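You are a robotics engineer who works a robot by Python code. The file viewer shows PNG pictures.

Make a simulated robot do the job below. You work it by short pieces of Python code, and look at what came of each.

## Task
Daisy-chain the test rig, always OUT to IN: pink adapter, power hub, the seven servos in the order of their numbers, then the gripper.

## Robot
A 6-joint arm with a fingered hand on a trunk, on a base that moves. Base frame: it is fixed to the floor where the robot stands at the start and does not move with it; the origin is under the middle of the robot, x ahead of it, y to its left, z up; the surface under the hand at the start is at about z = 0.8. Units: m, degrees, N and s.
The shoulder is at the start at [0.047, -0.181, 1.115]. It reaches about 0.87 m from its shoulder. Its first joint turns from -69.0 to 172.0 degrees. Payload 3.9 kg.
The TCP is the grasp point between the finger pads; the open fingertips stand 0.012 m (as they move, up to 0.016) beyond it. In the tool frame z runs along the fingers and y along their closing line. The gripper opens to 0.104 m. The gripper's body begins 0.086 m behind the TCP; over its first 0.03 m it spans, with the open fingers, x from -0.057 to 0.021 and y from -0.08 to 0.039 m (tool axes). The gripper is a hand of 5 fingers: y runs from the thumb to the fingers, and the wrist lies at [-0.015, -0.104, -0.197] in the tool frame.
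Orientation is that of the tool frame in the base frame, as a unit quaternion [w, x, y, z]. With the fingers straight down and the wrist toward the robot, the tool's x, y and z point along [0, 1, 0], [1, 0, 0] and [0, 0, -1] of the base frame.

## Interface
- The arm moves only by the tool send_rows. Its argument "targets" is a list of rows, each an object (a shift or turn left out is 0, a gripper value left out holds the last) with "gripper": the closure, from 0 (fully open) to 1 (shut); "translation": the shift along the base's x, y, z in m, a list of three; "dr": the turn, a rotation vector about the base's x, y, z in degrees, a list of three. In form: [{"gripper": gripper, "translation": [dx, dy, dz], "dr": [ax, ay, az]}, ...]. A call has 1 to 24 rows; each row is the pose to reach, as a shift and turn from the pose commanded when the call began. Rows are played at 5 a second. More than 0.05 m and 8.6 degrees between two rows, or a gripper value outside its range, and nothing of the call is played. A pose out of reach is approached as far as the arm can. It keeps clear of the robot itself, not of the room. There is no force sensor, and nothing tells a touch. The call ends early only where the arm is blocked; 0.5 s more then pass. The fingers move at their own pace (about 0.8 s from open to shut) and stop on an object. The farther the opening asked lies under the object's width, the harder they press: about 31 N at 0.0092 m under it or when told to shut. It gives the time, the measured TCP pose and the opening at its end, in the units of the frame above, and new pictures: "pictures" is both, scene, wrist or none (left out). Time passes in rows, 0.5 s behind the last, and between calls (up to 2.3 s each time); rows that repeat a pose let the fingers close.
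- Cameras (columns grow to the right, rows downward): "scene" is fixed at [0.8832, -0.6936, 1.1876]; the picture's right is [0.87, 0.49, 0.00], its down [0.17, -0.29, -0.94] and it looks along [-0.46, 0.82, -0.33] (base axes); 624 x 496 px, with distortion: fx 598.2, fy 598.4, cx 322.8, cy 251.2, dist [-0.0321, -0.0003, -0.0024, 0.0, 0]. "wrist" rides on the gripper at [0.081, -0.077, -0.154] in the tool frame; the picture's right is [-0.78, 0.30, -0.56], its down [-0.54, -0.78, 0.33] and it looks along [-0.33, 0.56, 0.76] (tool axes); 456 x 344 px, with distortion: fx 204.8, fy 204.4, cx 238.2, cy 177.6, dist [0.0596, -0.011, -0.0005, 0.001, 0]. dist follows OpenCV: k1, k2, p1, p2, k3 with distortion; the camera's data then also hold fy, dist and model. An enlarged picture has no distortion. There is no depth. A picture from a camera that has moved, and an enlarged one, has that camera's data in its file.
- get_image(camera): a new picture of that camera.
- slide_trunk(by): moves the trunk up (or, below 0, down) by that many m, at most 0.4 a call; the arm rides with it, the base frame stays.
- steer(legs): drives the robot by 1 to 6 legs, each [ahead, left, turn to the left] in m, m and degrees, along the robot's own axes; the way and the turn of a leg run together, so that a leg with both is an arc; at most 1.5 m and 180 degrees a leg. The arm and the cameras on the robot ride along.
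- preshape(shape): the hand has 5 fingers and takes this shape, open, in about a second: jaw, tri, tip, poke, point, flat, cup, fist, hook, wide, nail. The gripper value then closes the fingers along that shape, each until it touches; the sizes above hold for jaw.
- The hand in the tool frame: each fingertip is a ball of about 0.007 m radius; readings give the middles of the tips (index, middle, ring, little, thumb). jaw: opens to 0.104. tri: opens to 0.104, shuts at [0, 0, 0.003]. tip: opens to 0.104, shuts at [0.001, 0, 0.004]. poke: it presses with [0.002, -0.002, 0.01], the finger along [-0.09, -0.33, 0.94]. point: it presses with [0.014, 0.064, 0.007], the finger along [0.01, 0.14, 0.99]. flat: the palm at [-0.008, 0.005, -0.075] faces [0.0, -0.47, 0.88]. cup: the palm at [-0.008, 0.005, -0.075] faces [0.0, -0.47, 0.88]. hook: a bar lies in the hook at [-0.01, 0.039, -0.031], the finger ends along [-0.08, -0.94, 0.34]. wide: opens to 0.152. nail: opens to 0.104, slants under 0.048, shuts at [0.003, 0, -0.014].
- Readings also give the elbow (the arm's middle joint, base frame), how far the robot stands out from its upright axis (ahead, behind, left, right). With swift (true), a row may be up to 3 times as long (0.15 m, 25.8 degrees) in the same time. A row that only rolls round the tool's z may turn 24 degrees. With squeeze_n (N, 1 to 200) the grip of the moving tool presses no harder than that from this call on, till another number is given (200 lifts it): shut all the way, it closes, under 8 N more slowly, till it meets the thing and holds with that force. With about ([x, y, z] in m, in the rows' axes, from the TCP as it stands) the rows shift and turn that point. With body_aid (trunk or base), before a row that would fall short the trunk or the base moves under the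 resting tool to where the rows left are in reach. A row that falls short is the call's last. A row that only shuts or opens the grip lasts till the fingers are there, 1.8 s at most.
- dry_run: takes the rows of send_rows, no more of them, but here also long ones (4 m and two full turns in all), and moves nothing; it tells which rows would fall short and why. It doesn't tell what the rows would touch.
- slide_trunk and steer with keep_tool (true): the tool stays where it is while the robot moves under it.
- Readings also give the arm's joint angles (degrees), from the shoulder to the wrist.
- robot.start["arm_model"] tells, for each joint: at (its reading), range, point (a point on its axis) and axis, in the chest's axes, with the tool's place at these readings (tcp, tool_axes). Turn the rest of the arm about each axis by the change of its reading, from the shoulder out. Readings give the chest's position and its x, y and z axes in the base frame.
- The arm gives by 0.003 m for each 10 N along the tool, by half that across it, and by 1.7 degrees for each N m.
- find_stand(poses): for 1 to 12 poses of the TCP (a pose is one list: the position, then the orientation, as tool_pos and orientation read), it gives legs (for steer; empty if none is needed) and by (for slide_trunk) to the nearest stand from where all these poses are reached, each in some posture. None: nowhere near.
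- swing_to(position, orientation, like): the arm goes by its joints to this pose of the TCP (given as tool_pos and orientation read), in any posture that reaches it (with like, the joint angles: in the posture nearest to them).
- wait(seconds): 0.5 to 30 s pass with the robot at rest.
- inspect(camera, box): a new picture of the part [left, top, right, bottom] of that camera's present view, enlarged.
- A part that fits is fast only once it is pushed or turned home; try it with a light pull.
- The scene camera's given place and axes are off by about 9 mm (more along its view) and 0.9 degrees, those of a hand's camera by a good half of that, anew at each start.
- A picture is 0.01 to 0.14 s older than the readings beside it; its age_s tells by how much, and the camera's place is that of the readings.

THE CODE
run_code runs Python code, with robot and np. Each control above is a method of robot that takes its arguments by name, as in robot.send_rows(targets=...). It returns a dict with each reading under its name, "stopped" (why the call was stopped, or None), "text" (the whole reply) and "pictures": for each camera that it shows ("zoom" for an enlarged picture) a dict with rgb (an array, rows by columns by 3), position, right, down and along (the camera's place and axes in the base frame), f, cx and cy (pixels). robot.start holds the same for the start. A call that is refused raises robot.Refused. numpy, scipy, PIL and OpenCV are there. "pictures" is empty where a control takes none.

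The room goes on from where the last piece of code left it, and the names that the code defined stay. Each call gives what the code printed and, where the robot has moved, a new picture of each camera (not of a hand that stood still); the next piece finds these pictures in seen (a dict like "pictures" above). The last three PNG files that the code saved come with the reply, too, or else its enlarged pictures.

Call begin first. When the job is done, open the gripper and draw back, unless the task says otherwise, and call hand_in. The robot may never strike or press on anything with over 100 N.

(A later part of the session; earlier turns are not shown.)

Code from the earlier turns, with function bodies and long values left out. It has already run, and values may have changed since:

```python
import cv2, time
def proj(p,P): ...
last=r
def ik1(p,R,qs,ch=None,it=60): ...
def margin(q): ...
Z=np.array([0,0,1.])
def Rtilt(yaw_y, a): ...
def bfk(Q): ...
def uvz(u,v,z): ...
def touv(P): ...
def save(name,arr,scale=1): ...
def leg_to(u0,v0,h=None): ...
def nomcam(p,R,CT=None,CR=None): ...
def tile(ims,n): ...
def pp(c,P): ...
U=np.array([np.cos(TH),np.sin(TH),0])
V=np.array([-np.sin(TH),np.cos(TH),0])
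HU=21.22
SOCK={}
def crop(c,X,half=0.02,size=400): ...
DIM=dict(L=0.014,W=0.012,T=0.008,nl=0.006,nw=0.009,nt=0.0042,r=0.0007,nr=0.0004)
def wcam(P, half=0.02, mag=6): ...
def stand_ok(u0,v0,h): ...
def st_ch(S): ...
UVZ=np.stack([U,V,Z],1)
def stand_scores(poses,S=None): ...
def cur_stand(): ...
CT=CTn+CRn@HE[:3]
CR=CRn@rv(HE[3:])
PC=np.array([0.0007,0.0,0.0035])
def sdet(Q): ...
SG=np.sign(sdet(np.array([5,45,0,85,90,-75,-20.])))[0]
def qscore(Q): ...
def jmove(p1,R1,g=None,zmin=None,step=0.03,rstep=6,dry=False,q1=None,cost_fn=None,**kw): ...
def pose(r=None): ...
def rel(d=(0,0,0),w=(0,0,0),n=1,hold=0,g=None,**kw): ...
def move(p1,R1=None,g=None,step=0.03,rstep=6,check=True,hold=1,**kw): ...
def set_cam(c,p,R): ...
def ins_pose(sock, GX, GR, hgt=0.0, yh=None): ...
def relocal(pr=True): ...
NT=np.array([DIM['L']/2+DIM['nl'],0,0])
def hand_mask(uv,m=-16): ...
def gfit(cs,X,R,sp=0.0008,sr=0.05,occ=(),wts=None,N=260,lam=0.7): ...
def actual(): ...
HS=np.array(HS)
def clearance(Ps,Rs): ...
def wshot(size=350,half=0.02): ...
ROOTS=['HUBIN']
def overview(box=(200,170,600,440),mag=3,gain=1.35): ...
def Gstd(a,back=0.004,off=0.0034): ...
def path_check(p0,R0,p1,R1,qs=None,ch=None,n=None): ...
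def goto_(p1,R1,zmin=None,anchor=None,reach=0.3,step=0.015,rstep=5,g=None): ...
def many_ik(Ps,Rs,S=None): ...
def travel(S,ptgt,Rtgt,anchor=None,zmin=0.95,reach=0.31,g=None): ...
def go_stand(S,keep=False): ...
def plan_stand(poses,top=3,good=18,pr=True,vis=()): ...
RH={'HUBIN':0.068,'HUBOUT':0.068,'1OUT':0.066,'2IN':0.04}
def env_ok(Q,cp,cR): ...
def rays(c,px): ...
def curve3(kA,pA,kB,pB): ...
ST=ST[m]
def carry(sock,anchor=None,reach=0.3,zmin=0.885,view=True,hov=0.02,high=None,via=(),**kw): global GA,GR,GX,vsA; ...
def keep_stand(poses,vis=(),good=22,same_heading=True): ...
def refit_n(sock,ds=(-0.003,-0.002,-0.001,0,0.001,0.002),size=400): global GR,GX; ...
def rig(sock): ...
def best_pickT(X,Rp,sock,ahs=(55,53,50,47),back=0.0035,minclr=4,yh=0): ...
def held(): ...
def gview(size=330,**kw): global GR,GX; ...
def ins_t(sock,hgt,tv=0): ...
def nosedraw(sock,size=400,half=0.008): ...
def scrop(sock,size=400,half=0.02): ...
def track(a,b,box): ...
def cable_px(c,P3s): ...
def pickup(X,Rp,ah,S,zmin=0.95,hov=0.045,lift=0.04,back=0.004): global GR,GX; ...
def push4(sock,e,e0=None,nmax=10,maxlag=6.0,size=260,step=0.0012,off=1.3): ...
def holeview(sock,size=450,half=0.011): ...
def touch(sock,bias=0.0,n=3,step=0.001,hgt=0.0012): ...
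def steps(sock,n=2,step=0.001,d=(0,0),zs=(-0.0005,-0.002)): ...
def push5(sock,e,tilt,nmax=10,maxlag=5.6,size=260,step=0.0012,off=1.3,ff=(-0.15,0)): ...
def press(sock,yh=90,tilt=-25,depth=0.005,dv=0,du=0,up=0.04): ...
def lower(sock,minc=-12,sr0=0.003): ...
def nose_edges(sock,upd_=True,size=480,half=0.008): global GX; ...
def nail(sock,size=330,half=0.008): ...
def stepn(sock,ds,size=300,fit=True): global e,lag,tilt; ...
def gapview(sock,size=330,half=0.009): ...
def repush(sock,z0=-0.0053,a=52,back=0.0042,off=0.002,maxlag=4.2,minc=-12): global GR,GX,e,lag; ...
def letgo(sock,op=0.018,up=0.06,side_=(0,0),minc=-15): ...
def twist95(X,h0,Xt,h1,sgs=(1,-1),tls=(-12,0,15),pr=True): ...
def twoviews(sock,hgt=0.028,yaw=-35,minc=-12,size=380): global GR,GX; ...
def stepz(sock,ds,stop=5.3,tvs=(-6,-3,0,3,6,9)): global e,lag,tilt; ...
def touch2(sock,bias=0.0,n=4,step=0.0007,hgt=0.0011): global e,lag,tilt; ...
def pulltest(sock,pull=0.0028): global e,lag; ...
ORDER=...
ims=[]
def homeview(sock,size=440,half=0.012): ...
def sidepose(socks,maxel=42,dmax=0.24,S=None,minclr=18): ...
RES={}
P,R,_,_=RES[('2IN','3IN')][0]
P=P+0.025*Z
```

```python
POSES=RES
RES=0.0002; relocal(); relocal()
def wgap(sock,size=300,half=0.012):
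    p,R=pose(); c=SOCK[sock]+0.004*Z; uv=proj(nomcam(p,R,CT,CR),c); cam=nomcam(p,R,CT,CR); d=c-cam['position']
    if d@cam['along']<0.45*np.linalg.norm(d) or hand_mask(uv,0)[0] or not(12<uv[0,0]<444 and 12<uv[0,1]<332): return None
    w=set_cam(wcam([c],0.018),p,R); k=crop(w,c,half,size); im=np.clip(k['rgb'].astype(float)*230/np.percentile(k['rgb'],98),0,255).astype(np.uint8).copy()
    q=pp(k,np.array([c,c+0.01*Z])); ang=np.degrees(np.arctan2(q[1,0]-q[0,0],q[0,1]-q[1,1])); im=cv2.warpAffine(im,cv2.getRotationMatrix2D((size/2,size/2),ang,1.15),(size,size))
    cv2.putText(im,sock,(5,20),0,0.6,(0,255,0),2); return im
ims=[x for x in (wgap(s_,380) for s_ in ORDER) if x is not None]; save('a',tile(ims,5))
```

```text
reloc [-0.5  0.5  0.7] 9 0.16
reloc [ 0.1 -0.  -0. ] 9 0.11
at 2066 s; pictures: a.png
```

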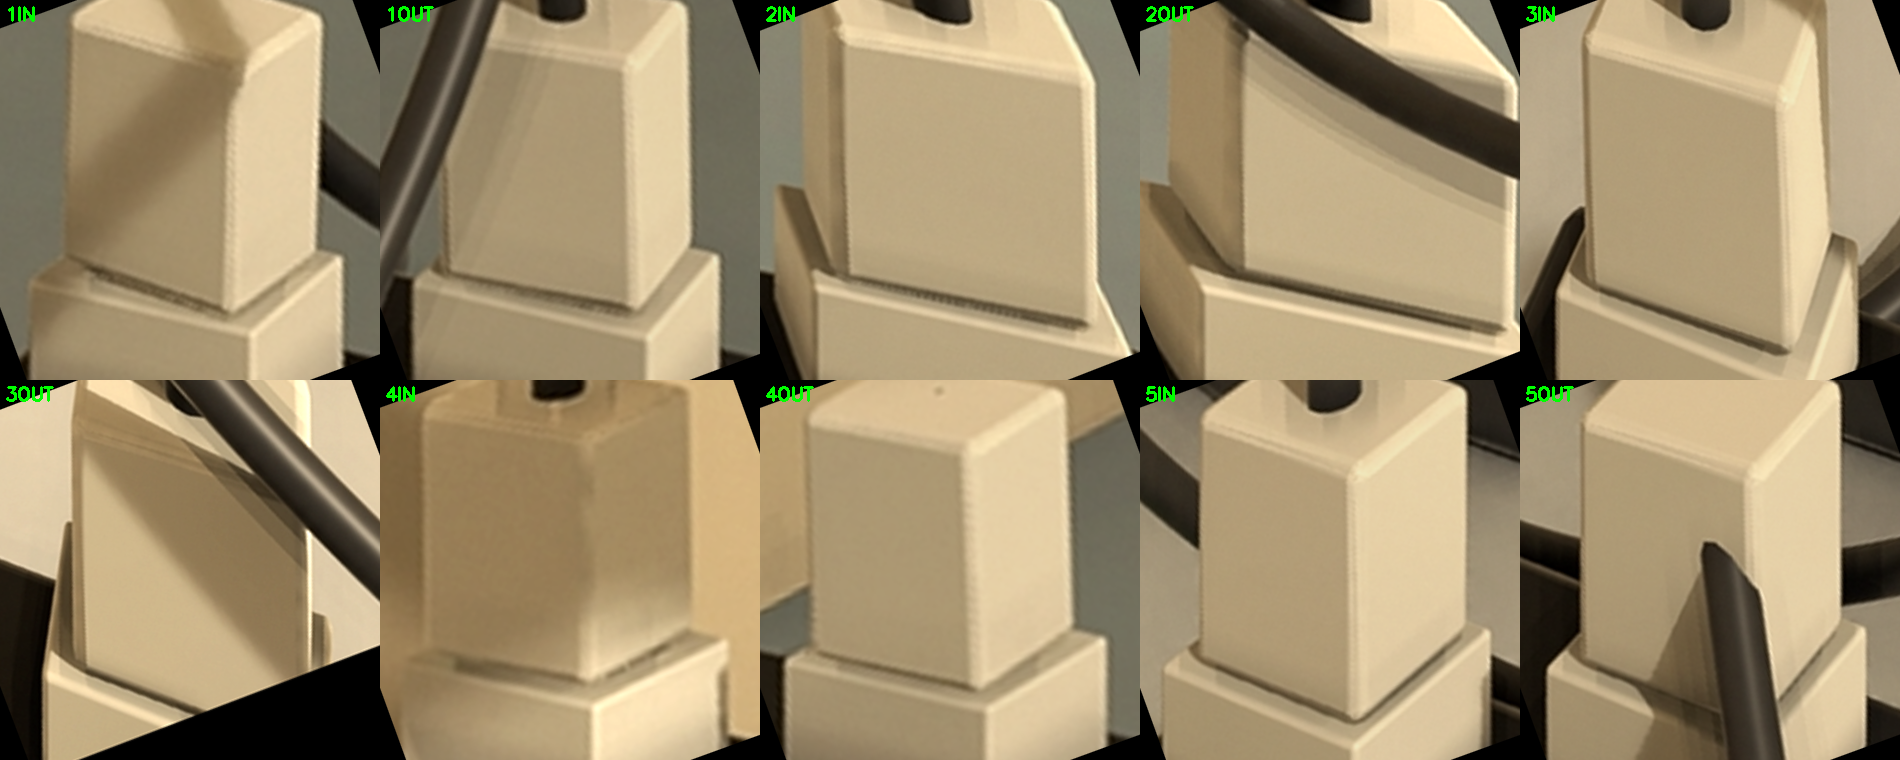

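```python
def wdepth(sock):
    p,R=actual(); R0=np.stack([-Z,V,np.cross(-Z,V)],1); X0=SOCK[sock]+Z*(DIM['L']/2+0.0003); w=set_cam(wcam([X0],0.02),p,R)
    oc=[(SOCK[sock]-0.005*Z-0.007*V,SOCK[sock]-0.005*Z+0.003*V,0.005)]
    X,Rp,q=gfit([w],X0,R0,np.array([0.0008,0.00015,0.00015]),0.025,oc,N=160); e=touv(X+Rp@NT-SOCK[sock])*1000; print(sock,e.round(2),np.degrees(touv(Rp[:,0])[:2]).round(1),q)
for s_ in ('1IN','1OUT','2IN','2OUT','3IN','3OUT','4IN','4OUT','5IN','5OUT'): wdepth(s_)
p,R=pose()
for d in ((0,0.1,0.0),(-0.04,0.1,0),(-0.05,0.13,-0.01)):
    P=p+uvz(*d); cam=nomcam(P,R,CT,CR); print(d,path_check(p,R,P,R)[0],clearance([P],[R]),touv(cam['position']).round(3),[proj(cam,SOCK[s_]).round()[0].tolist() for s_ in ('HUBIN','HUBOUT','LINKOUT')])
```

```text
1IN [-0.23  0.09 -6.1 ] [-0.9  0.2] [(0.6, 98)]
1OUT [-0.03 -0.05 -6.17] [ 0.6 -1.5] [(0.61, 98)]
2IN [ 0.46  0.08 -6.28] [ 1.7 -0.3] [(0.58, 98)]
2OUT [ 0.01 -0.16 -5.54] [0.2 0.3] [(0.59, 98)]
3IN [ 0.6  -0.07 -5.92] [ 2.9 -0.9] [(0.57, 95)]
3OUT [-0.12 -0.21 -5.95] [-0.6 -0.5] [(0.51, 90)]
4IN [-0.31  0.25 -5.74] [ 0.4 -0.7] [(0.47, 97)]
4OUT [-0.1   0.12 -6.27] [ 1.1 -1.6] [(0.55, 97)]
5IN [ 0.07 -0.29 -6.06] [ 0.1 -1. ] [(0.62, 95)]
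5OUT [ 0.13 -0.14 -6.13] [ 0.3 -0.2] [(0.61, 96)]
(0, 0.1, 0.0) True (74.4, '6INroot', 31) [0.274 0.126 0.979] [[100.0, 31.0], [72.0, 60.0], [-77.0, -174.0]]
(-0.04, 0.1, 0) True (65.7, '5INroot', 4) [0.234 0.126 0.979] [[121.0, 74.0], [100.0, 100.0], [6.0, -39.0]]
(-0.05, 0.13, -0.01) True (56.0, '5INroot', 4) [0.224 0.156 0.969] [[118.0, 106.0], [96.0, 135.0], [-3.0, 24.0]]
at 2066 s; pictures: 12801_zoom.png, 12802_zoom.png, 12803_zoom.png
```

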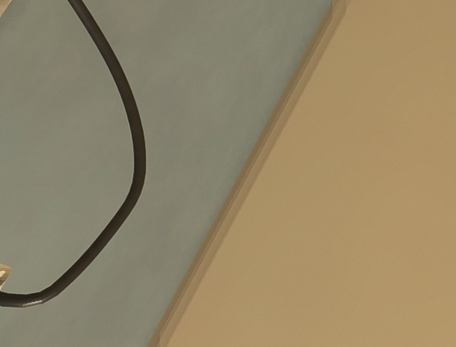

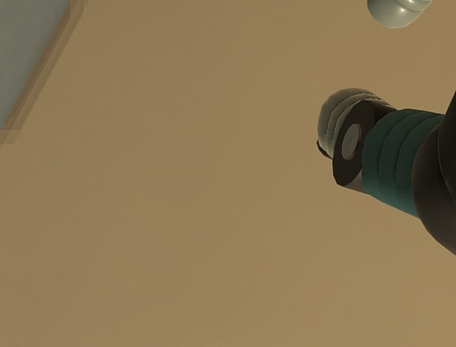

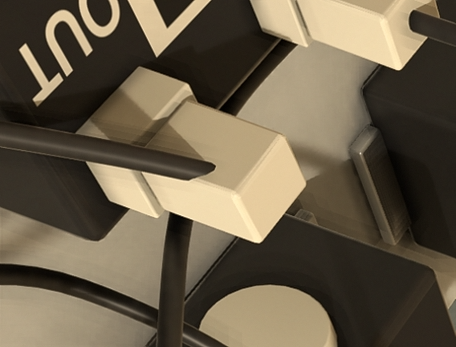

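```python
p,R=pose()
print(p, touv(p))
import inspect as _i
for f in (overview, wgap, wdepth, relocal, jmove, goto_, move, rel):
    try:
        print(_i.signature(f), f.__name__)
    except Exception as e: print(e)
overview((205,175,425,310),6)
```

```text
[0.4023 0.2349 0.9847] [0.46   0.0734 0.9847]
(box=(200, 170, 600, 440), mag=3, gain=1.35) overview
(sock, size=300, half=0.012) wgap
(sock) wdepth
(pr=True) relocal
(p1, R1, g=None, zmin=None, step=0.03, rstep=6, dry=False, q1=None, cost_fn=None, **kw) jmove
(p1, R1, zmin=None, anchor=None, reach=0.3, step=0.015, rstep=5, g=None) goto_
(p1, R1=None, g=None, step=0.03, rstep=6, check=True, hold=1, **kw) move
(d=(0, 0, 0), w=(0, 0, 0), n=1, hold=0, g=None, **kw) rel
at 2066 s; pictures: 12807_zoom.png, 12808_zoom.png, 12809_zoom.png
```

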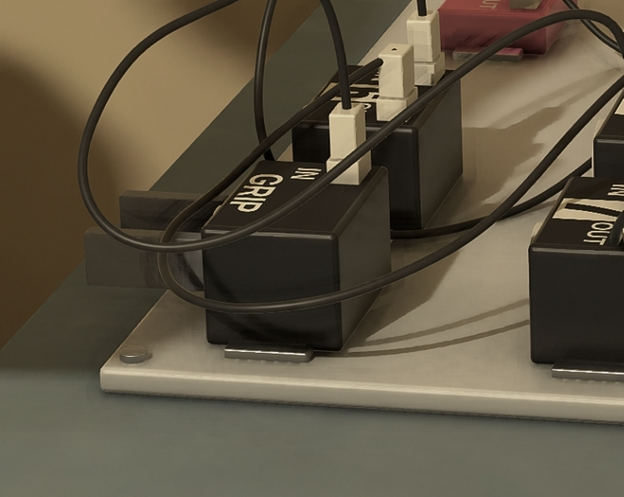

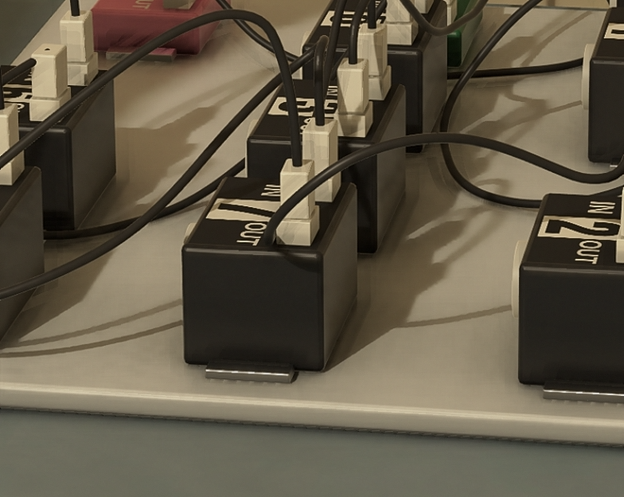

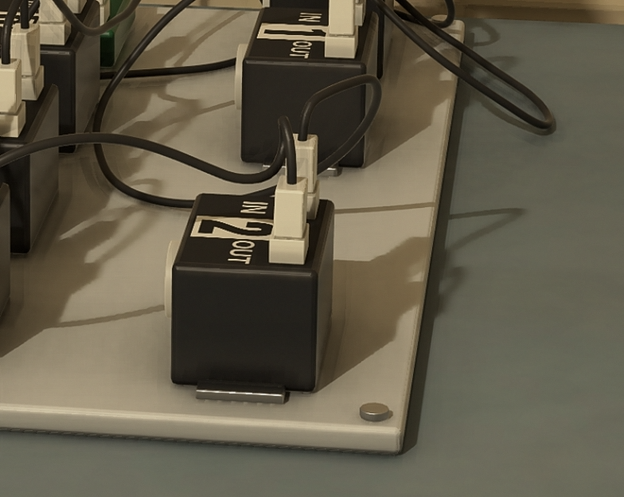

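```python
p,R=pose()
move(p+uvz(-0.04,0.1,0),R)
relocal()
import inspect as _i
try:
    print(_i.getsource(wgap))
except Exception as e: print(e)
a=wgap('HUBIN'); b=wgap('HUBOUT')
print(type(a))
print(wdepth('HUBIN'), wdepth('HUBOUT'))
try:
    save('a',tile([a,b]))
except Exception as e: print(e)
```

```text
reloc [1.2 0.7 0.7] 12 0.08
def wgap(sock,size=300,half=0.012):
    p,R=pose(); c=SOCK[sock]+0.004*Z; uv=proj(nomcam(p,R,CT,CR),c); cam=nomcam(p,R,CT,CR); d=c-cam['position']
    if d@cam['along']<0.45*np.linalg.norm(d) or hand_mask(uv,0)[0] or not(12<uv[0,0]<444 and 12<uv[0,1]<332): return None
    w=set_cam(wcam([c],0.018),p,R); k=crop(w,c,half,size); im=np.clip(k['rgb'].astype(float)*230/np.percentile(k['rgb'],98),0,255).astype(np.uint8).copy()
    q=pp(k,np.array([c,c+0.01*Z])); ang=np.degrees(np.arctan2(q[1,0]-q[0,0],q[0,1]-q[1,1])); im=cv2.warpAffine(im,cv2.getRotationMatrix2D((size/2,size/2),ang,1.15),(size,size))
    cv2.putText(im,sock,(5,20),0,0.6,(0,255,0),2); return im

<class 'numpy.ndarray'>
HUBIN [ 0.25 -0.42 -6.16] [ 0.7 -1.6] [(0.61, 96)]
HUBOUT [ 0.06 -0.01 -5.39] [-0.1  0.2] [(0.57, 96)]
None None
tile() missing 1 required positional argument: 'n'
at 2068 s; pictures: scene, wrist, 12839_zoom.png, 12840_zoom.png, 12841_zoom.png
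```

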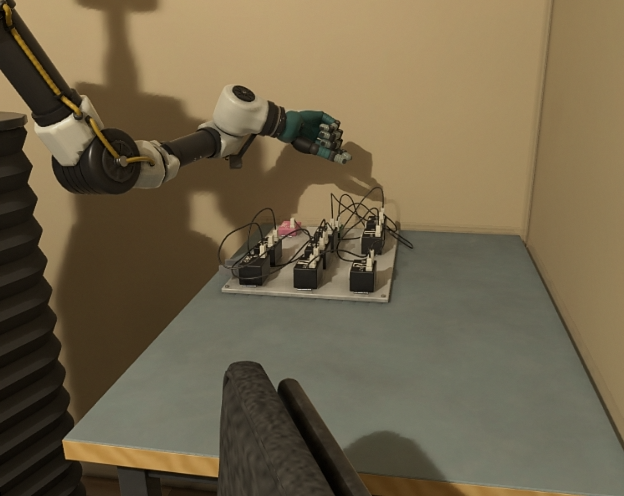

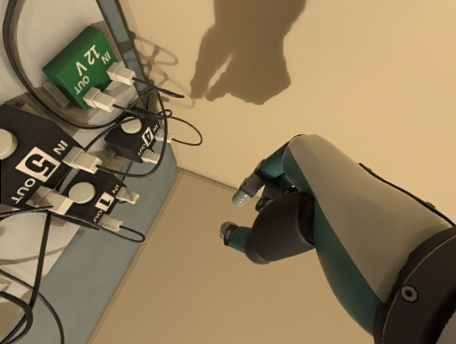

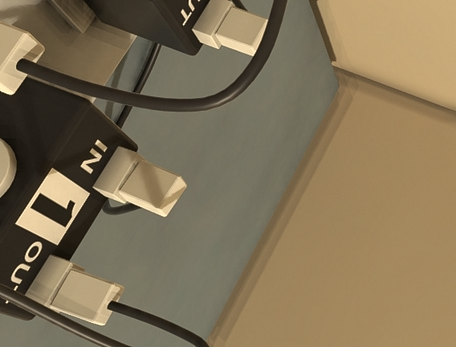

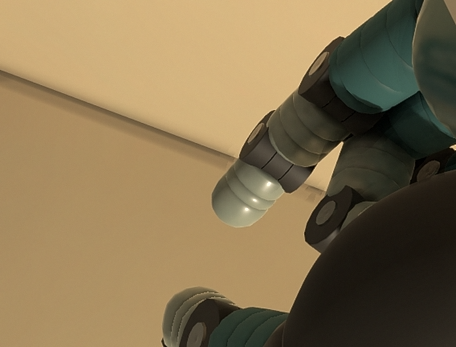

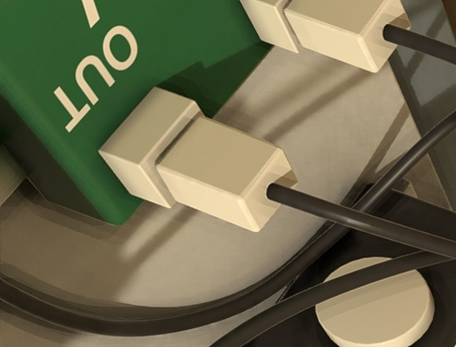

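```python
ims=[]
for s in ['HUBIN','HUBOUT','5IN','5OUT','1OUT','4IN']:
    im=wgap(s,size=400)
    if im is not None: ims.append(im)
    else: print('no view',s)
save('a',tile(ims,3))
```

```text
at 2068 s; pictures: a.png
```

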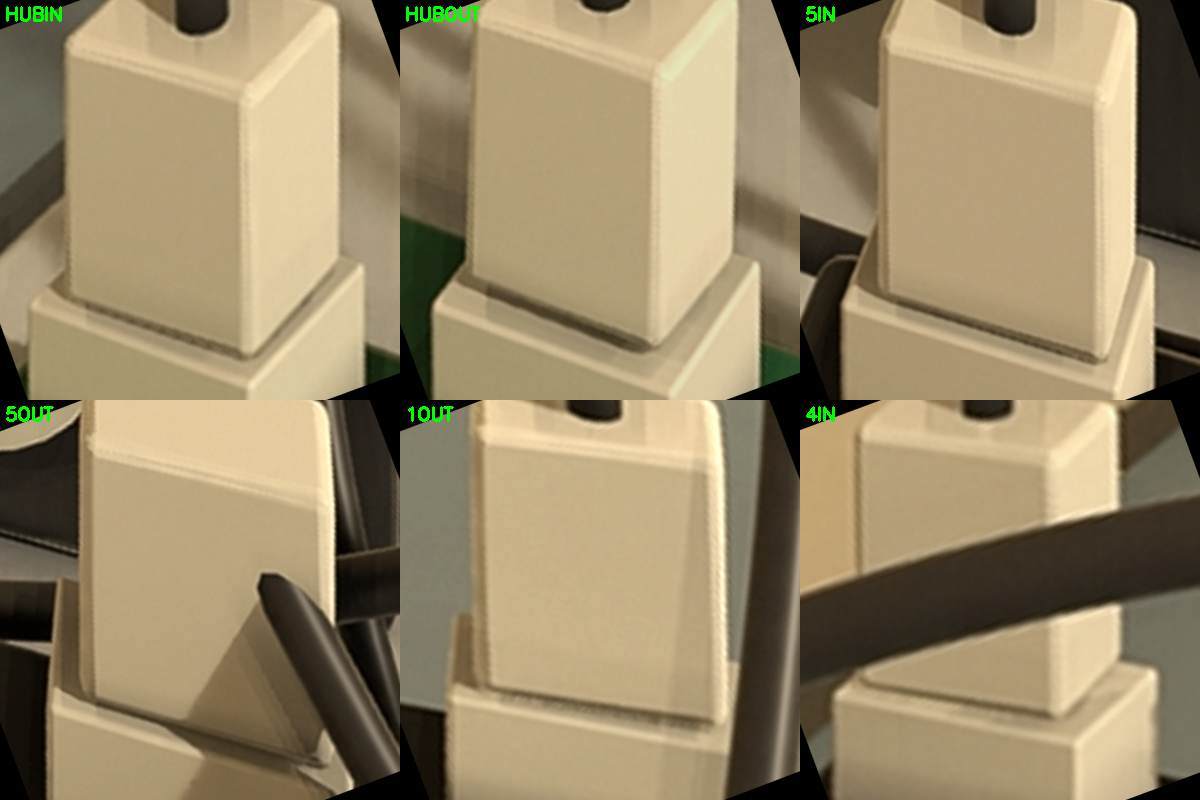

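```python
import inspect as _i
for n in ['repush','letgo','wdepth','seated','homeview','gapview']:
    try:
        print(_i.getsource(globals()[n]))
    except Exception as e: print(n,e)
for s in ORDER: print(s, np.round(touv(SOCK[s]),4))
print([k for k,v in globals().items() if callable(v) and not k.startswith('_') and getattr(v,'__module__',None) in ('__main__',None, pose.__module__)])
```

```text
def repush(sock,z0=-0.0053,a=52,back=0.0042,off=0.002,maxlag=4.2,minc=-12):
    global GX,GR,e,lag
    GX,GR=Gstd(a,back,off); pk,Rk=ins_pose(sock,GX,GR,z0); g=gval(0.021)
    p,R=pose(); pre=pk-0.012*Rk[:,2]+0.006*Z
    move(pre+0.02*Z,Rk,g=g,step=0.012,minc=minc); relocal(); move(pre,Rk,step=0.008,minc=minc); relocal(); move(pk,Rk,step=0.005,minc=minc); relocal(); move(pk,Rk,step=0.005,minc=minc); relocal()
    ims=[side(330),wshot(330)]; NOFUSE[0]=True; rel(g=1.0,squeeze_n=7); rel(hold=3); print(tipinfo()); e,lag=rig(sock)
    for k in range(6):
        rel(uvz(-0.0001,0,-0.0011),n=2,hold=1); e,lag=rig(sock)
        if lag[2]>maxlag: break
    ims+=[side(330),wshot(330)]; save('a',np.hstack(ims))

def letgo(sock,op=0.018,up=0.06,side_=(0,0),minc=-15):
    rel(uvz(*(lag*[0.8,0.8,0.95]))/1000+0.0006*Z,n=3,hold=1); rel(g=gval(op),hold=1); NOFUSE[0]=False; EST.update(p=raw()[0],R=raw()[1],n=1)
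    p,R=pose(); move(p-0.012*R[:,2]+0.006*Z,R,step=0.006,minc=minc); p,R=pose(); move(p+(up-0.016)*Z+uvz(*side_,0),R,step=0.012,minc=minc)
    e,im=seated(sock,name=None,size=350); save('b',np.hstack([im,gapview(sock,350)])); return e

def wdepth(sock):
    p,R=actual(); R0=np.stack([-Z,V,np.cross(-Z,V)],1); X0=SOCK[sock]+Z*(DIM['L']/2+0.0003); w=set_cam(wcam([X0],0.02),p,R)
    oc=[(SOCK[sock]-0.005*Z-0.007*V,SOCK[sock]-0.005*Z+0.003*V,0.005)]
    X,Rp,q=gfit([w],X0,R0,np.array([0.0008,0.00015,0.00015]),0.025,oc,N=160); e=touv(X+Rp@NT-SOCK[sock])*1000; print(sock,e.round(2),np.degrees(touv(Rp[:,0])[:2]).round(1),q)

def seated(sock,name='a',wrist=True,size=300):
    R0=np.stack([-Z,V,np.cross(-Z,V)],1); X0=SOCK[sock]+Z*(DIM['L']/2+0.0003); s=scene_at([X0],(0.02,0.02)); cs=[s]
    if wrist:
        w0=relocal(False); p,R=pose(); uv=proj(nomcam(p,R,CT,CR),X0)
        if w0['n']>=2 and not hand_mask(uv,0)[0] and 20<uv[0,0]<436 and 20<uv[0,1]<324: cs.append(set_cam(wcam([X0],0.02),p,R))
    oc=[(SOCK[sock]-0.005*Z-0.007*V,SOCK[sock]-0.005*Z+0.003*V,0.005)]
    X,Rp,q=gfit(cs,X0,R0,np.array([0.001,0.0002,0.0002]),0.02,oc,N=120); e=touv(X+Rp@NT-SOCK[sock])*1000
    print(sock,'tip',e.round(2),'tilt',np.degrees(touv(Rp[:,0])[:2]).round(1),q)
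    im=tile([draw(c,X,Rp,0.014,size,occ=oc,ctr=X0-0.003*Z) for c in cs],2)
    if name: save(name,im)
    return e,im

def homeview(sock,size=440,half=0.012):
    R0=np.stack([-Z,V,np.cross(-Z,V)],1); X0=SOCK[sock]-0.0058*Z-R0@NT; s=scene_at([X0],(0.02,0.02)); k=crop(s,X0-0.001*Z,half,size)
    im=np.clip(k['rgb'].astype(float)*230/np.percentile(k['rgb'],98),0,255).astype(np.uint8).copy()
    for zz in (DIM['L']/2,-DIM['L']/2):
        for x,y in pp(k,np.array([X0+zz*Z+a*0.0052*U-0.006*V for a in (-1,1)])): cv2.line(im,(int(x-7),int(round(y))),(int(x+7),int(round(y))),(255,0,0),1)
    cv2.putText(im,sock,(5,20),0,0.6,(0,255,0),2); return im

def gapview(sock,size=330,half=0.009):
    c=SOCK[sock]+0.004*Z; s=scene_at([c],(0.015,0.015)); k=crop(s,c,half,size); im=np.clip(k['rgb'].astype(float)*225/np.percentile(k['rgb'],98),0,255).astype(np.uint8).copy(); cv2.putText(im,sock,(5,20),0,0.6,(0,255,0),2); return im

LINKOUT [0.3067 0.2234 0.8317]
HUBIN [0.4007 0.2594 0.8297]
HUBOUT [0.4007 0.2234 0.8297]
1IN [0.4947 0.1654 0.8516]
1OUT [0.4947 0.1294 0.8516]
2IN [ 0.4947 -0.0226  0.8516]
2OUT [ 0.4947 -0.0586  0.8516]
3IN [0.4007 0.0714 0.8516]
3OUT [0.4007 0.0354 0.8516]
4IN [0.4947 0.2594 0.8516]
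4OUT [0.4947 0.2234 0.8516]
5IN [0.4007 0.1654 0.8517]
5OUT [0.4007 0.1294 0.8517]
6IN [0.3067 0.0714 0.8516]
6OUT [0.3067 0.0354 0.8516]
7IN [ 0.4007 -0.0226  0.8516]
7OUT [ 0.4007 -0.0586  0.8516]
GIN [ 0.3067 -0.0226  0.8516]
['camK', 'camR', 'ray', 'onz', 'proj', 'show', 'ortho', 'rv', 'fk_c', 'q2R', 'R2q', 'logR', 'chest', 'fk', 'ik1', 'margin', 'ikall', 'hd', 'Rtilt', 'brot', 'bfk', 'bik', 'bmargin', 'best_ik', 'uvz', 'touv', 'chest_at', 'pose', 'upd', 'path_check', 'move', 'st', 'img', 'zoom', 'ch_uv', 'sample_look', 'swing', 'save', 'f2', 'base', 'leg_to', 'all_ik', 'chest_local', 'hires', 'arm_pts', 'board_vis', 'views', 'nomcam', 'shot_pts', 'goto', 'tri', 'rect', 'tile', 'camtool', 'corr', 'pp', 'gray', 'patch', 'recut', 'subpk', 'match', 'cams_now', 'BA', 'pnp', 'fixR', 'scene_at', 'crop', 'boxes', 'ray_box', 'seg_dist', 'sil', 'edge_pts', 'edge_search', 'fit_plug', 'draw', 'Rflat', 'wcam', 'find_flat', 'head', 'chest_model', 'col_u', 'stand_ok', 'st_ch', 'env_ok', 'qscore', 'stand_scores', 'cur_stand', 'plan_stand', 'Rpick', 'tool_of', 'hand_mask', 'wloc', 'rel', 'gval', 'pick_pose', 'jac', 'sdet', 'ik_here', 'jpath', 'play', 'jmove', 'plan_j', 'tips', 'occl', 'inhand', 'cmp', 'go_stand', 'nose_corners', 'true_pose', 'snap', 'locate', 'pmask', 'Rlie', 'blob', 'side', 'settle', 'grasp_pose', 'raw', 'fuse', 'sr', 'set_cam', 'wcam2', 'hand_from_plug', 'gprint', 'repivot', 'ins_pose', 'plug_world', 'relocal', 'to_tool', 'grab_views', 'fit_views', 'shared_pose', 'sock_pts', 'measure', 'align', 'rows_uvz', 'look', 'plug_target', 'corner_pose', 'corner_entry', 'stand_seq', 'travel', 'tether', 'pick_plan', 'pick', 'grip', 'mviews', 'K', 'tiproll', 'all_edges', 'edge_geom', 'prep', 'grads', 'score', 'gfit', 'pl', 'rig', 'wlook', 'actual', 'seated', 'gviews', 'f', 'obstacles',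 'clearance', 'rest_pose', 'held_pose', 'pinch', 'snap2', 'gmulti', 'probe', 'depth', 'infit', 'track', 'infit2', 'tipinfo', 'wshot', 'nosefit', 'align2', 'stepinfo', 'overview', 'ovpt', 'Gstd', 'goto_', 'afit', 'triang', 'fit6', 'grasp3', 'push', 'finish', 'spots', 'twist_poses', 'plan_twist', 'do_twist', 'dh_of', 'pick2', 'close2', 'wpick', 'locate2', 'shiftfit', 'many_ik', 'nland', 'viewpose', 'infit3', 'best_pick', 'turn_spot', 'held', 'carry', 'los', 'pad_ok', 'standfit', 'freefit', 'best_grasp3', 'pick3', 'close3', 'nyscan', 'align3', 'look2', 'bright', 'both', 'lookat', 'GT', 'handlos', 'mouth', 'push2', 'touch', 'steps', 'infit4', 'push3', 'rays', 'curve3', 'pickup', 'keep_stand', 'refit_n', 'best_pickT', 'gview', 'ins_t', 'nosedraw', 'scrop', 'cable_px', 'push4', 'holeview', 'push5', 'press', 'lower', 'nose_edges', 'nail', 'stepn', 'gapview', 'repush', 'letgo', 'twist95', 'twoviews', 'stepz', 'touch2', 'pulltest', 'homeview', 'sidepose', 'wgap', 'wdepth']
at 2068 s; pictures: none, as the robot has not moved
```

```python
import inspect as _i
z=robot.inspect(camera='scene',box=[275,175,415,285])
im=z['pictures']['zoom']['rgb']
save('a',cv2.resize(np.clip(im.astype(float)*1.3,0,255).astype(np.uint8),None,fx=2,fy=2,interpolation=cv2.INTER_CUBIC))
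z=robot.inspect(camera='wrist',box=[0,0,240,260])
im=z['pictures']['zoom']['rgb']
save('b',cv2.resize(np.rot90(im,1).copy(),None,fx=2.5,fy=2.5,interpolation=cv2.INTER_CUBIC))
```

```text
at 2068 s; pictures: a.png, b.png
```

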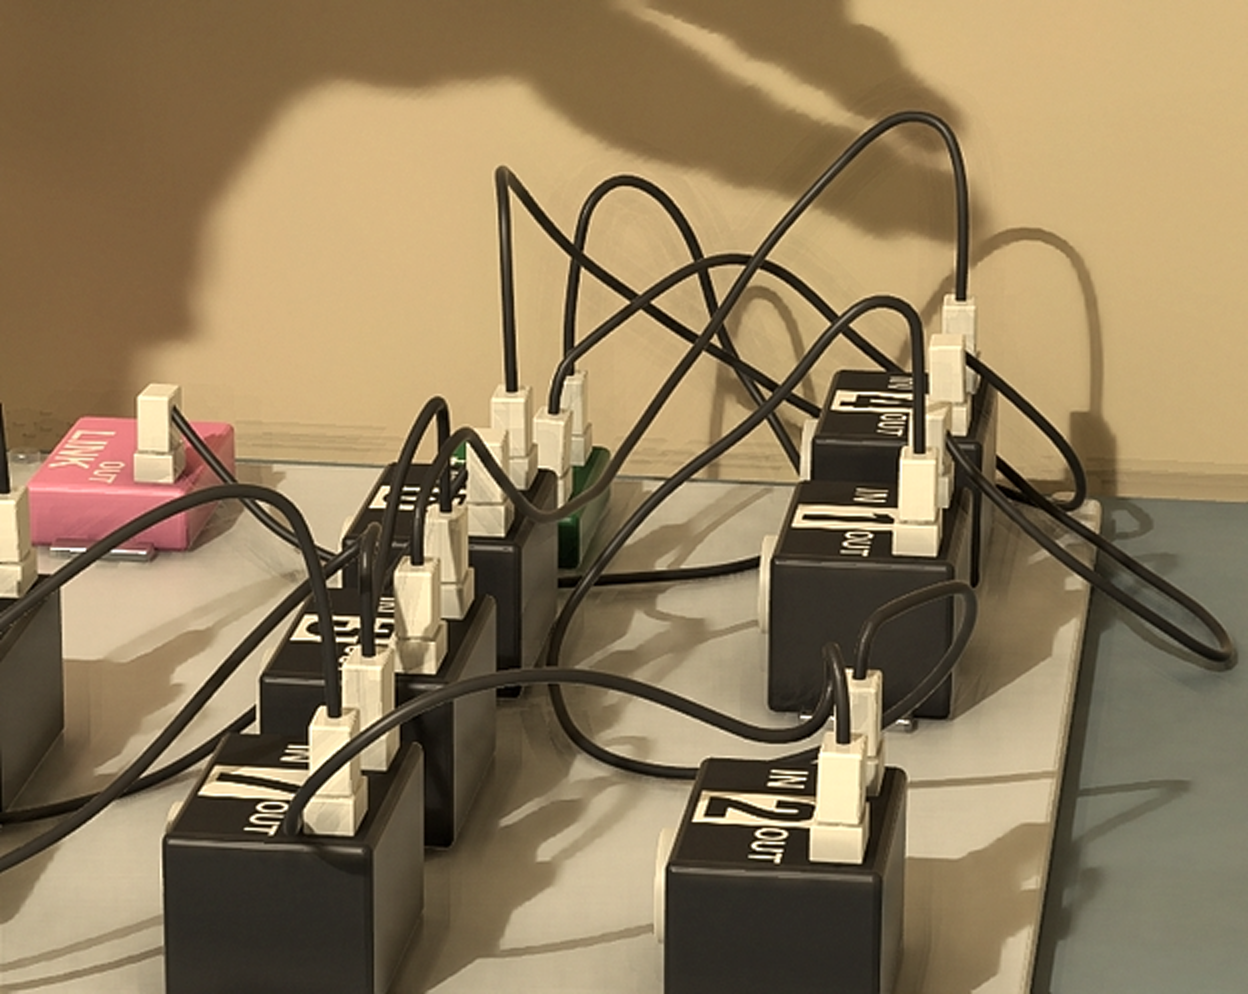

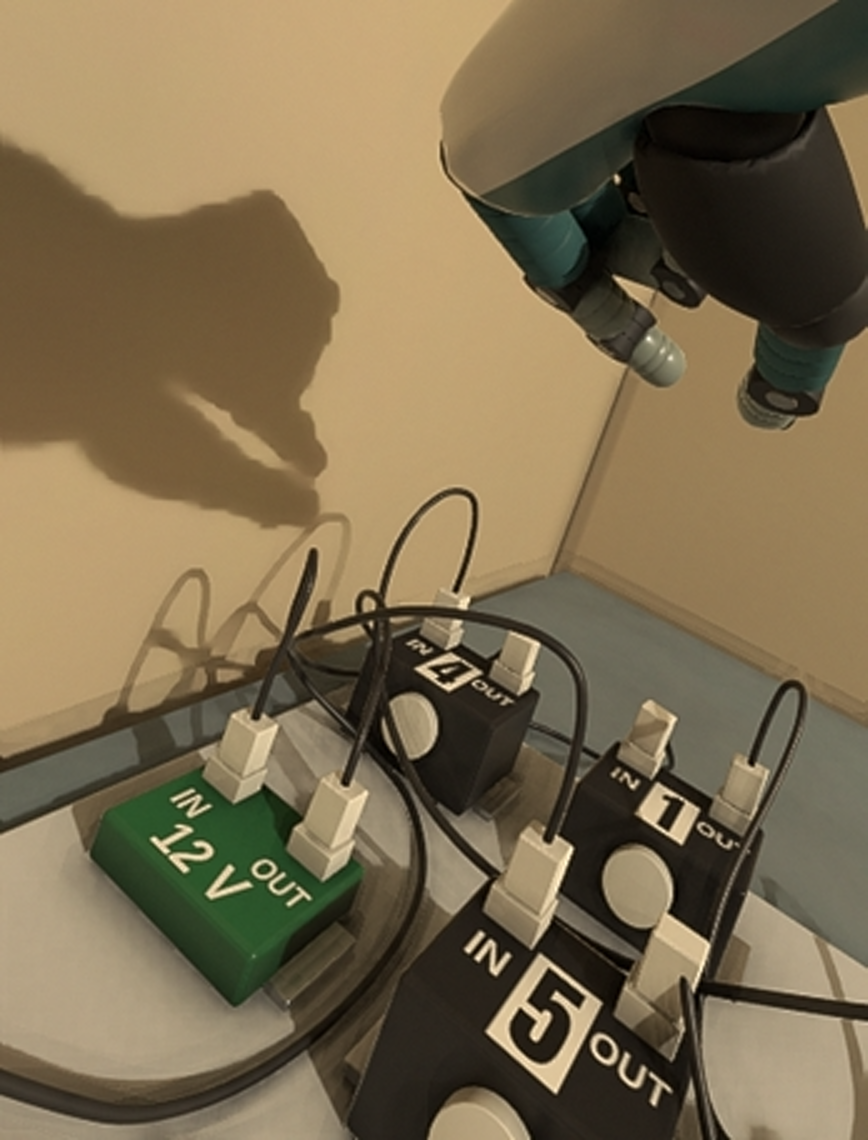

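```python
print(HS.round(3))
print(cur_stand())
for a in (40,45,52,58,65):
    gx,gr=Gstd(a,0.0042,0.002); pk,Rk=ins_pose('HUBOUT',gx,gr,-0.0053)
    pre=pk-0.012*Rk[:,2]+0.006*Z
    print(a,touv(pk).round(4),clearance([pk],[Rk]),clearance([pre],[Rk]), stand_scores([(pre+0.05*Z,Rk),(pk,Rk)],np.array([cur_stand()]))[0])
```

```text
[[ 0.002  0.022 -0.012  0.008]
 [ 0.003  0.036 -0.035  0.009]
 [ 0.004  0.033 -0.056  0.009]
 [ 0.005  0.028 -0.078  0.011]
 [ 0.    -0.026 -0.014  0.01 ]
 [ 0.    -0.031 -0.03   0.009]
 [ 0.    -0.036 -0.045  0.011]
 [ 0.001 -0.038 -0.06   0.016]
 [ 0.002 -0.04  -0.078  0.02 ]
 [ 0.    -0.045 -0.1    0.023]
 [-0.011  0.026 -0.026  0.009]
 [-0.009  0.002 -0.034  0.008]
 [-0.028  0.016 -0.03   0.009]
 [-0.026 -0.006 -0.042  0.008]
 [-0.044  0.002 -0.038  0.009]
 [-0.04  -0.012 -0.052  0.008]
 [-0.046  0.007 -0.054  0.009]
 [-0.012  0.03  -0.075  0.011]
 [-0.03   0.024 -0.074  0.011]
 [-0.047  0.012 -0.07   0.011]
 [-0.04   0.012 -0.09   0.018]
 [-0.04  -0.015 -0.108  0.018]
 [-0.04  -0.04  -0.125  0.018]
 [-0.017  0.012 -0.09   0.018]
 [-0.017 -0.015 -0.108  0.018]
 [-0.017 -0.04  -0.125  0.018]
 [ 0.006  0.012 -0.09   0.018]
 [ 0.006 -0.015 -0.108  0.018]
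 [ 0.006 -0.04  -0.125  0.018]
 [-0.015 -0.06  -0.145  0.035]
 [-0.015 -0.104 -0.197  0.05 ]
 [ 0.084 -0.085 -0.166  0.022]]
[-0.1613 -0.266  94.7     0.2   ]
40 [0.4059 0.2244 0.8433] (-10.9, '4', 16) (-5.9, '4', 14) [-99.]
45 [0.4057 0.2244 0.8435] (-8.7, '4', 14) (-2.8, '4OUTplug', 16) [-99.]
52 [0.4054 0.2244 0.8439] (-6.9, '4', 14) (2.7, '4OUTplug', 16) [-99.]
58 [0.4052 0.2244 0.8442] (-0.5, '4', 14) (3.3, '4INroot', 20) [-99.]
65 [0.4048 0.2244 0.8444] (4.7, 'HUBINroot', 0) (7.7, 'HUBINroot', 0) [-99.]
at 2068 s; pictures: none, as the robot has not moved
```

```python
for a in (61,63,65,68):
    gx,gr=Gstd(a,0.0042,0.002); pk,Rk=ins_pose('HUBOUT',gx,gr,-0.0053)
    pre=pk-0.012*Rk[:,2]+0.006*Z
    print(a,clearance([pk],[Rk]),clearance([pk-0.004*Z],[Rk]),clearance([pre],[Rk]),clearance([pre+0.02*Z],[Rk]),clearance([pre+0.05*Z],[Rk]))
a=64
gx,gr=Gstd(a,0.0042,0.002); pk,Rk=ins_pose('HUBOUT',gx,gr,-0.0053); pre=pk-0.012*Rk[:,2]+0.006*Z
hi=pre+0.13*Z
S,sc,Qs=plan_stand([(hi,Rk),(pre,Rk),(pk,Rk)],top=8)
print(S,sc)
print(np.unique(ST[:,2].round()))
print(ROOTS,RH)
```

```text
61 (2.7, '4', 14) (-1.2, '4', 14) (4.9, '4INroot', 20) (8.9, 'HUBINroot', 0) (22.0, 'HUBINroot', 0)
63 (4.8, '4', 14) (0.9, '4', 14) (6.6, '4INroot', 20) (8.3, 'HUBINroot', 0) (22.0, 'HUBINroot', 0)
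65 (4.7, 'HUBINroot', 0) (3.1, '4', 14) (7.7, 'HUBINroot', 0) (7.7, 'HUBINroot', 0) (22.0, 'HUBINroot', 0)
68 (3.3, 'HUBINroot', 1) (3.3, 'HUBINroot', 1) (6.8, 'HUBINroot', 0) (6.8, 'HUBINroot', 0) (22.0, 'HUBINroot', 0)
feasible 122 current -99
   [-0.12  -0.218 95.     0.1  ] 21 [[49, 37, 72, 66, -94, -8], [42, 32, 59, 64, -80, -23]]
   [-0.08 -0.17 95.    0.2 ] 33 [[26, 39, 84, 70, -82, -8], [27, 30, 61, 66, -71, -29]]
   [-0.045 -0.218 95.     0.2  ] 31 [[32, 29, 81, 60, -84, -7], [32, 23, 57, 59, -69, -27]]
   [-0.08  -0.265 95.     0.1  ] 21 [[53, 29, 70, 57, -94, -7], [46, 25, 56, 56, -79, -21]]
   [ -0.12   -0.265 105.      0.1  ] 26 [[45, 48, 70, 73, -88, -7], [39, 41, 55, 71, -75, -22]]
   [ -0.08   -0.218 105.      0.2  ] 26 [[20, 51, 82, 79, -72, -5], [23, 38, 58, 74, -65, -27]]
   [ -0.16   -0.218 105.      0.1  ] 23 [[39, 57, 69, 83, -86, -10], [34, 48, 55, 79, -75, -26]]
   [ -0.12  -0.17 105.     0.2 ] 19 [[11, 62, 81, 93, -66, -11], [18, 44, 58, 83, -65, -31]]
[-0.12   -0.2175 95.      0.1   ] 21.191904138714506
[ 25.  35.  45.  55.  65.  75.  85.  95. 105. 115.]
['HUBIN', 'HUBOUT', '1OUT', '2IN', '3IN', '2OUT', '3OUT', '4IN', '5IN', '6IN', '7IN', 'GIN', '7OUT'] {'HUBIN': 0.068, 'HUBOUT': 0.04, '1OUT': 0.066, '2IN': 0.04, '3IN': 0.05, '2OUT': 0.045, '3OUT': 0.045, '4IN': 0.06, '5IN': 0.065, '6IN': 0.055, '7IN': 0.055, 'GIN': 0.055, '7OUT': 0.055}
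at 2068 s; pictures: none, as the robot has not moved
```

```python
S=np.array([-0.08,-0.17,95,0.2]); c=cur_stand(); p,R=pose()
Ss=np.array([c+(S-c)*t for t in np.linspace(0,1,6)])
sc,_=stand_scores([(p,R)],Ss); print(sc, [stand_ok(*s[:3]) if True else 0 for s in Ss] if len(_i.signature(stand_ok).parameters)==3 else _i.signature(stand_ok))
print(leg_to(S[0],S[1]))
if sc.min()>8:
    go_stand(S,keep=True); relocal(); print(touv(pose()[0]))
save('a',wshot(200))
```

```text
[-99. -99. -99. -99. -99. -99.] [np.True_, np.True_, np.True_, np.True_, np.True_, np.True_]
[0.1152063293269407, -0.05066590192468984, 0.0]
at 2068 s; pictures: a.png
```

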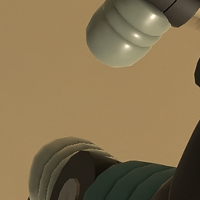

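```python
q=np.array(last['joint angles'],float); print(q.round(1), margin(q), SG*sdet(q))
cp,cR=st_ch(Ss)
for k in range(len(Ss)):
    q,e=ik1(p,R,q,(cp[k],cR[k]),40); print(q.round(0),round(e,5),round(margin(q),1),(SG*sdet(q)).round(2),env_ok(q[None],cp[k:k+1],cR[k:k+1]),qscore(q[None]))
```

```text
[ 23.2   7.2   0.   72.6 -50.  -47.9 -12.1] 30.2 [0.7813]
[ 24.   7.   0.  71. -50. -47. -12.] 0.0 30.0 [0.78] [False] [29.9911]
[ 20.   6.   0.  78. -50. -50. -14.] 0.0 29.1 [0.78] [False] [29.1014]
[ 15.   5.   0.  84. -50. -51. -15.] 0.0 28.1 [0.75] [False] [28.06]
[ 11.   4.   0.  90. -50. -53. -16.] 0.0 26.8 [0.72] [False] [26.8349]
[  8.   2.   0.  95. -51. -54. -17.] 0.0 25.4 [0.67] [False] [25.3909]
[  4.   1.   0. 100. -52. -54. -18.] 0.0 23.7 [0.62] [False] [23.6921]
at 2068 s; pictures: none, as the robot has not moved
```

```python
q=np.array(last['joint angles'],float)
for k in (0,len(Ss)-1):
    q,e=ik1(p,R,q,(cp[k],cR[k]),60); _,_,pts,_=bfk(q[None]); T=(np.einsum('ij,kj->ki',cR[k],pts[0])+cp[k])@UVZ; print(T.round(3))
print(touv(np.array(last['elbow'])))
```

```text
[[-0.05  -0.291  1.322]
 [ 0.016 -0.312  1.322]
 [ 0.101 -0.171  1.033]
 [ 0.137 -0.078  1.013]
 [ 0.234  0.101  1.083]
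 [ 0.279  0.126  1.064]]
[[ 0.031 -0.195  1.322]
 [ 0.098 -0.215  1.322]
 [ 0.116 -0.167  0.994]
 [ 0.145 -0.07   0.987]
 [ 0.234  0.101  1.083]
 [ 0.279  0.126  1.064]]
[ 0.1001 -0.1729  1.0325]
at 2068 s; pictures: none, as the robot has not moved
```

```python
print(touv(hi))
```

```text
[0.4102 0.2244 0.9912]
at 2068 s; pictures: none, as the robot has not moved
```

```python
travel(S,hi,Rk,zmin=0.99)
print(touv(pose()[0]), cur_stand())
print(jmove(hi,Rk,zmin=0.98,dry=True))
save('a',wshot(100))
```

```text
ride [0.33 0.11 0.99] -> [0.42 0.21 0.99]
stand [-0.081 -0.175 94.6    0.2  ]
[0.4136 0.2064 0.992 ] [-0.0807 -0.1745 94.6     0.2   ]
q1 [ 27.  39.  84.  70. -82.  -8.] viol 0.00 z 0.983..0.992 u 0.41..0.41 v 0.21..0.22 det 0.67
[[0.4136 0.2064 0.992 ]
 [0.4124 0.2094 0.9883]
 [0.4112 0.2121 0.9856]
 [0.4103 0.2145 0.9838]
 [0.4095 0.2167 0.9831]
 [0.409  0.2187 0.9835]
 [0.4089 0.2207 0.9849]
 [0.4092 0.2226 0.9875]
 [0.4102 0.2244 0.9912]]
at 2073 s; pictures: scene, wrist, a.png
```

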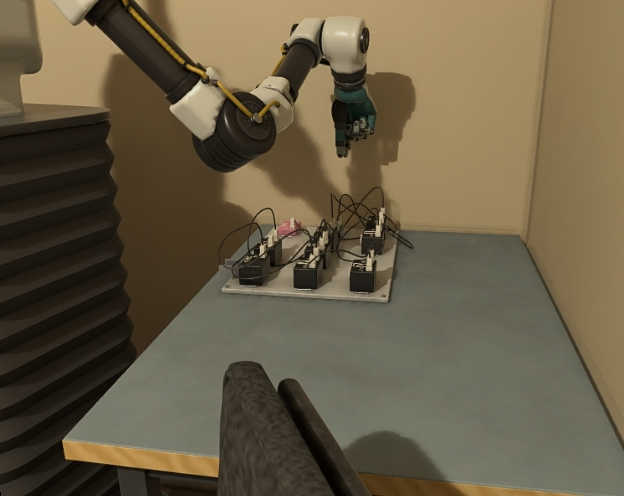

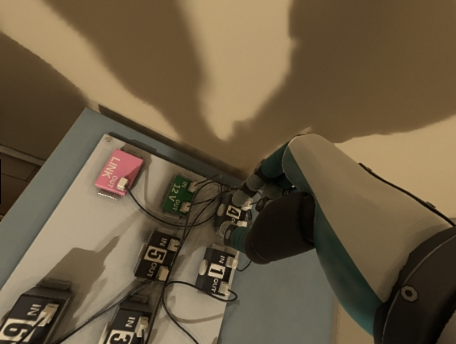

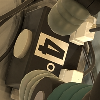

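```python
relocal()
z=robot.inspect(camera='wrist',box=[110,140,270,290])
im=z['pictures']['zoom']['rgb']
A=cv2.resize(np.clip(im.astype(float)*1.6,0,255).astype(np.uint8),None,fx=2.5,fy=2.5,interpolation=cv2.INTER_CUBIC)
jmove(hi,Rk,zmin=0.98); relocal(); print(touv(pose()[0]))
save('a',A)
print(path_check(hi,Rk,pk,Rk))
```

```text
reloc [ 2.1  0.3 -0.4] 14 0.06
reloc [0.3 0.5 0.7] 8 0.08
[0.4104 0.2247 0.9924]
(True, np.float64(3.565096503323332), array([ 27.4556,  29.2747,   0.    ,  59.6956,  66.041 , -70.5922, -29.2811]), np.float64(34.36600039819744))
at 2075 s; pictures: scene, wrist, a.png
```

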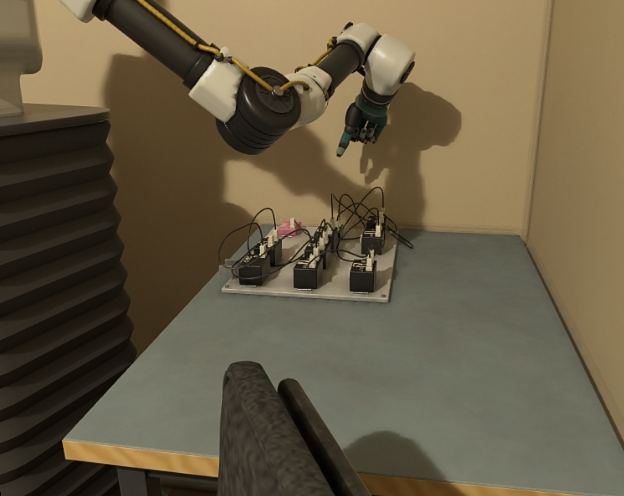

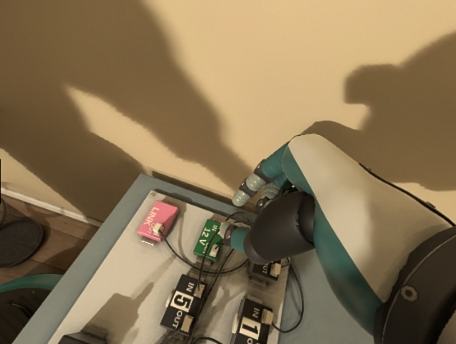

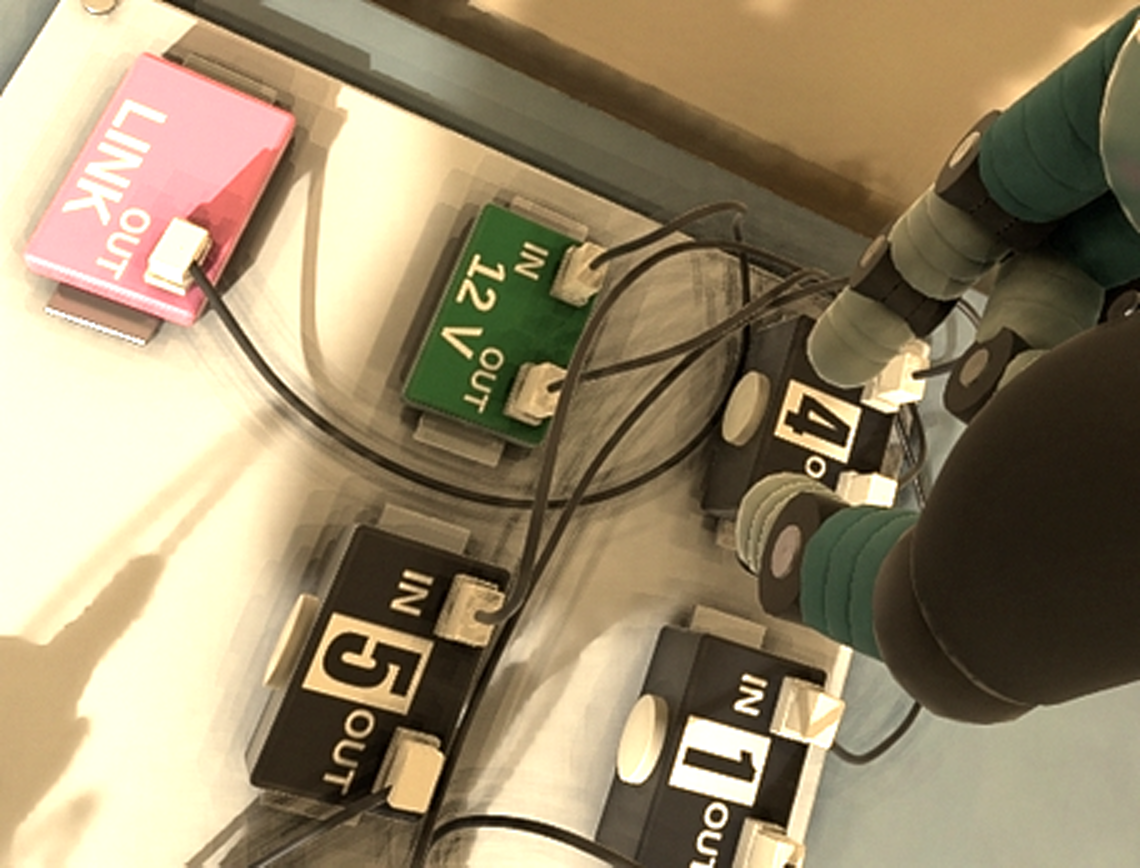

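```python
print(PC)
def front_pose(sock,t,zc=0.0085,du=0.0,yaw=90):
    R=Rtilt(HU+yaw,t); c=SOCK[sock]+zc*Z+du*U
    return c-R@(PC+np.array([0,-0.001,0])),R
for t in (35,42,48,54,58,62):
    pf,Rf=front_pose('HUBOUT',t); pr_=pf-0.03*Rf[:,2]
    sc0=stand_scores([(pr_+0.06*Z,Rf),(pr_,Rf),(pf,Rf)],np.array([cur_stand()]))[0]
    print(t,touv(Rf[:,2]).round(2),clearance([pf],[Rf]),clearance([pf-0.004*Z],[Rf]),clearance([pr_],[Rf]),sc0)
    S2,sc2,Q2=plan_stand([(pr_+0.06*Z,Rf),(pr_,Rf),(pf,Rf)],top=2)
```

```text
[0.0007 0.     0.0035]
35 [ 0.57  0.   -0.82] (-0.2, 'HUBINroot', 10) (-0.2, 'HUBINroot', 10) (13.1, 'HUBINroot', 12) [-99.]
feasible 65 current -99
   [ -0.08  -0.17 105.     0.2 ] 25 [[-1, 19, 108, -9, -66, -10], [-2, 18, 92, -13, -50, -6]]
   [ -0.12  -0.17 105.     0.2 ] 24 [[-1, 27, 105, -3, -63, -7], [-1, 23, 89, -8, -47, -6]]
42 [ 0.67  0.   -0.74] (2.4, 'HUBINroot', 10) (2.4, 'HUBINroot', 10) (17.5, 'HUBINroot', 12) [-99.]
feasible 43 current -99
   [ -0.12  -0.17 105.     0.2 ] 25 [[-1, 22, 103, -14, -60, -10], [-1, 20, 86, -19, -44, -4]]
   [ -0.08  -0.17 115.     0.2 ] 18 [[-15, 32, 112, -17, -66, 10], [-14, 27, 95, -24, -50, 14]]
48 [ 0.74  0.   -0.67] (4.1, 'HUBINplug', 0) (3.4, 'HUBINplug', 0) (22.4, 'HUBINroot', 12) [-99.]
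feasible 32 current -99
   [ -0.08  -0.17 115.     0.2 ] 21 [[-14, 26, 109, -26, -64, 6], [-13, 24, 92, -33, -49, 15]]
   [ -0.12   -0.123 105.      0.2  ] 21 [[-11, 23, 108, -23, -57, -5], [-10, 22, 91, -30, -42, 4]]
54 [ 0.81 -0.   -0.59] (4.4, 'HUBINplug', 0) (4.1, 'HUBINplug', 0) (21.7, '5', 4) [-99.]
feasible 26 current -99
   [ -0.08  -0.17 115.     0.2 ] 23 [[-13, 22, 106, -36, -61, 5], [-13, 21, 89, -43, -48, 18]]
   [ -0.12   -0.123 105.      0.2  ] 22 [[-11, 19, 105, -33, -54, -4], [-10, 19, 87, -42, -40, 9]]
58 [ 0.85  0.   -0.53] (4.7, 'HUBINplug', 0) (4.6, 'HUBINplug', 0) (20.4, '5', 4) [-99.]
feasible 18 current -99
   [ -0.08  -0.17 115.     0.2 ] 25 [[-13, 20, 103, -42, -59, 6], [-12, 20, 86, -50, -48, 20]]
   [ -0.12  -0.17 115.     0.2 ] 23 [[-15, 28, 101, -37, -58, 10], [-12, 26, 83, -46, -45, 23]]
62 [ 0.88 -0.   -0.47] (5.0, 'HUBINplug', 0) (5.0, 'HUBINplug', 0) (19.3, '5', 4) [-99.]
feasible 17 current -99
   [ -0.12  -0.17 115.     0.2 ] 25 [[-14, 25, 98, -43, -57, 11], [-12, 25, 80, -53, -45, 25]]
   [ -0.08   -0.123 115.      0.2  ] 22 [[-22, 20, 107, -49, -59, 11], [-20, 21, 90, -57, -49, 26]]
at 2075 s; pictures: none, as the robot has not moved
```

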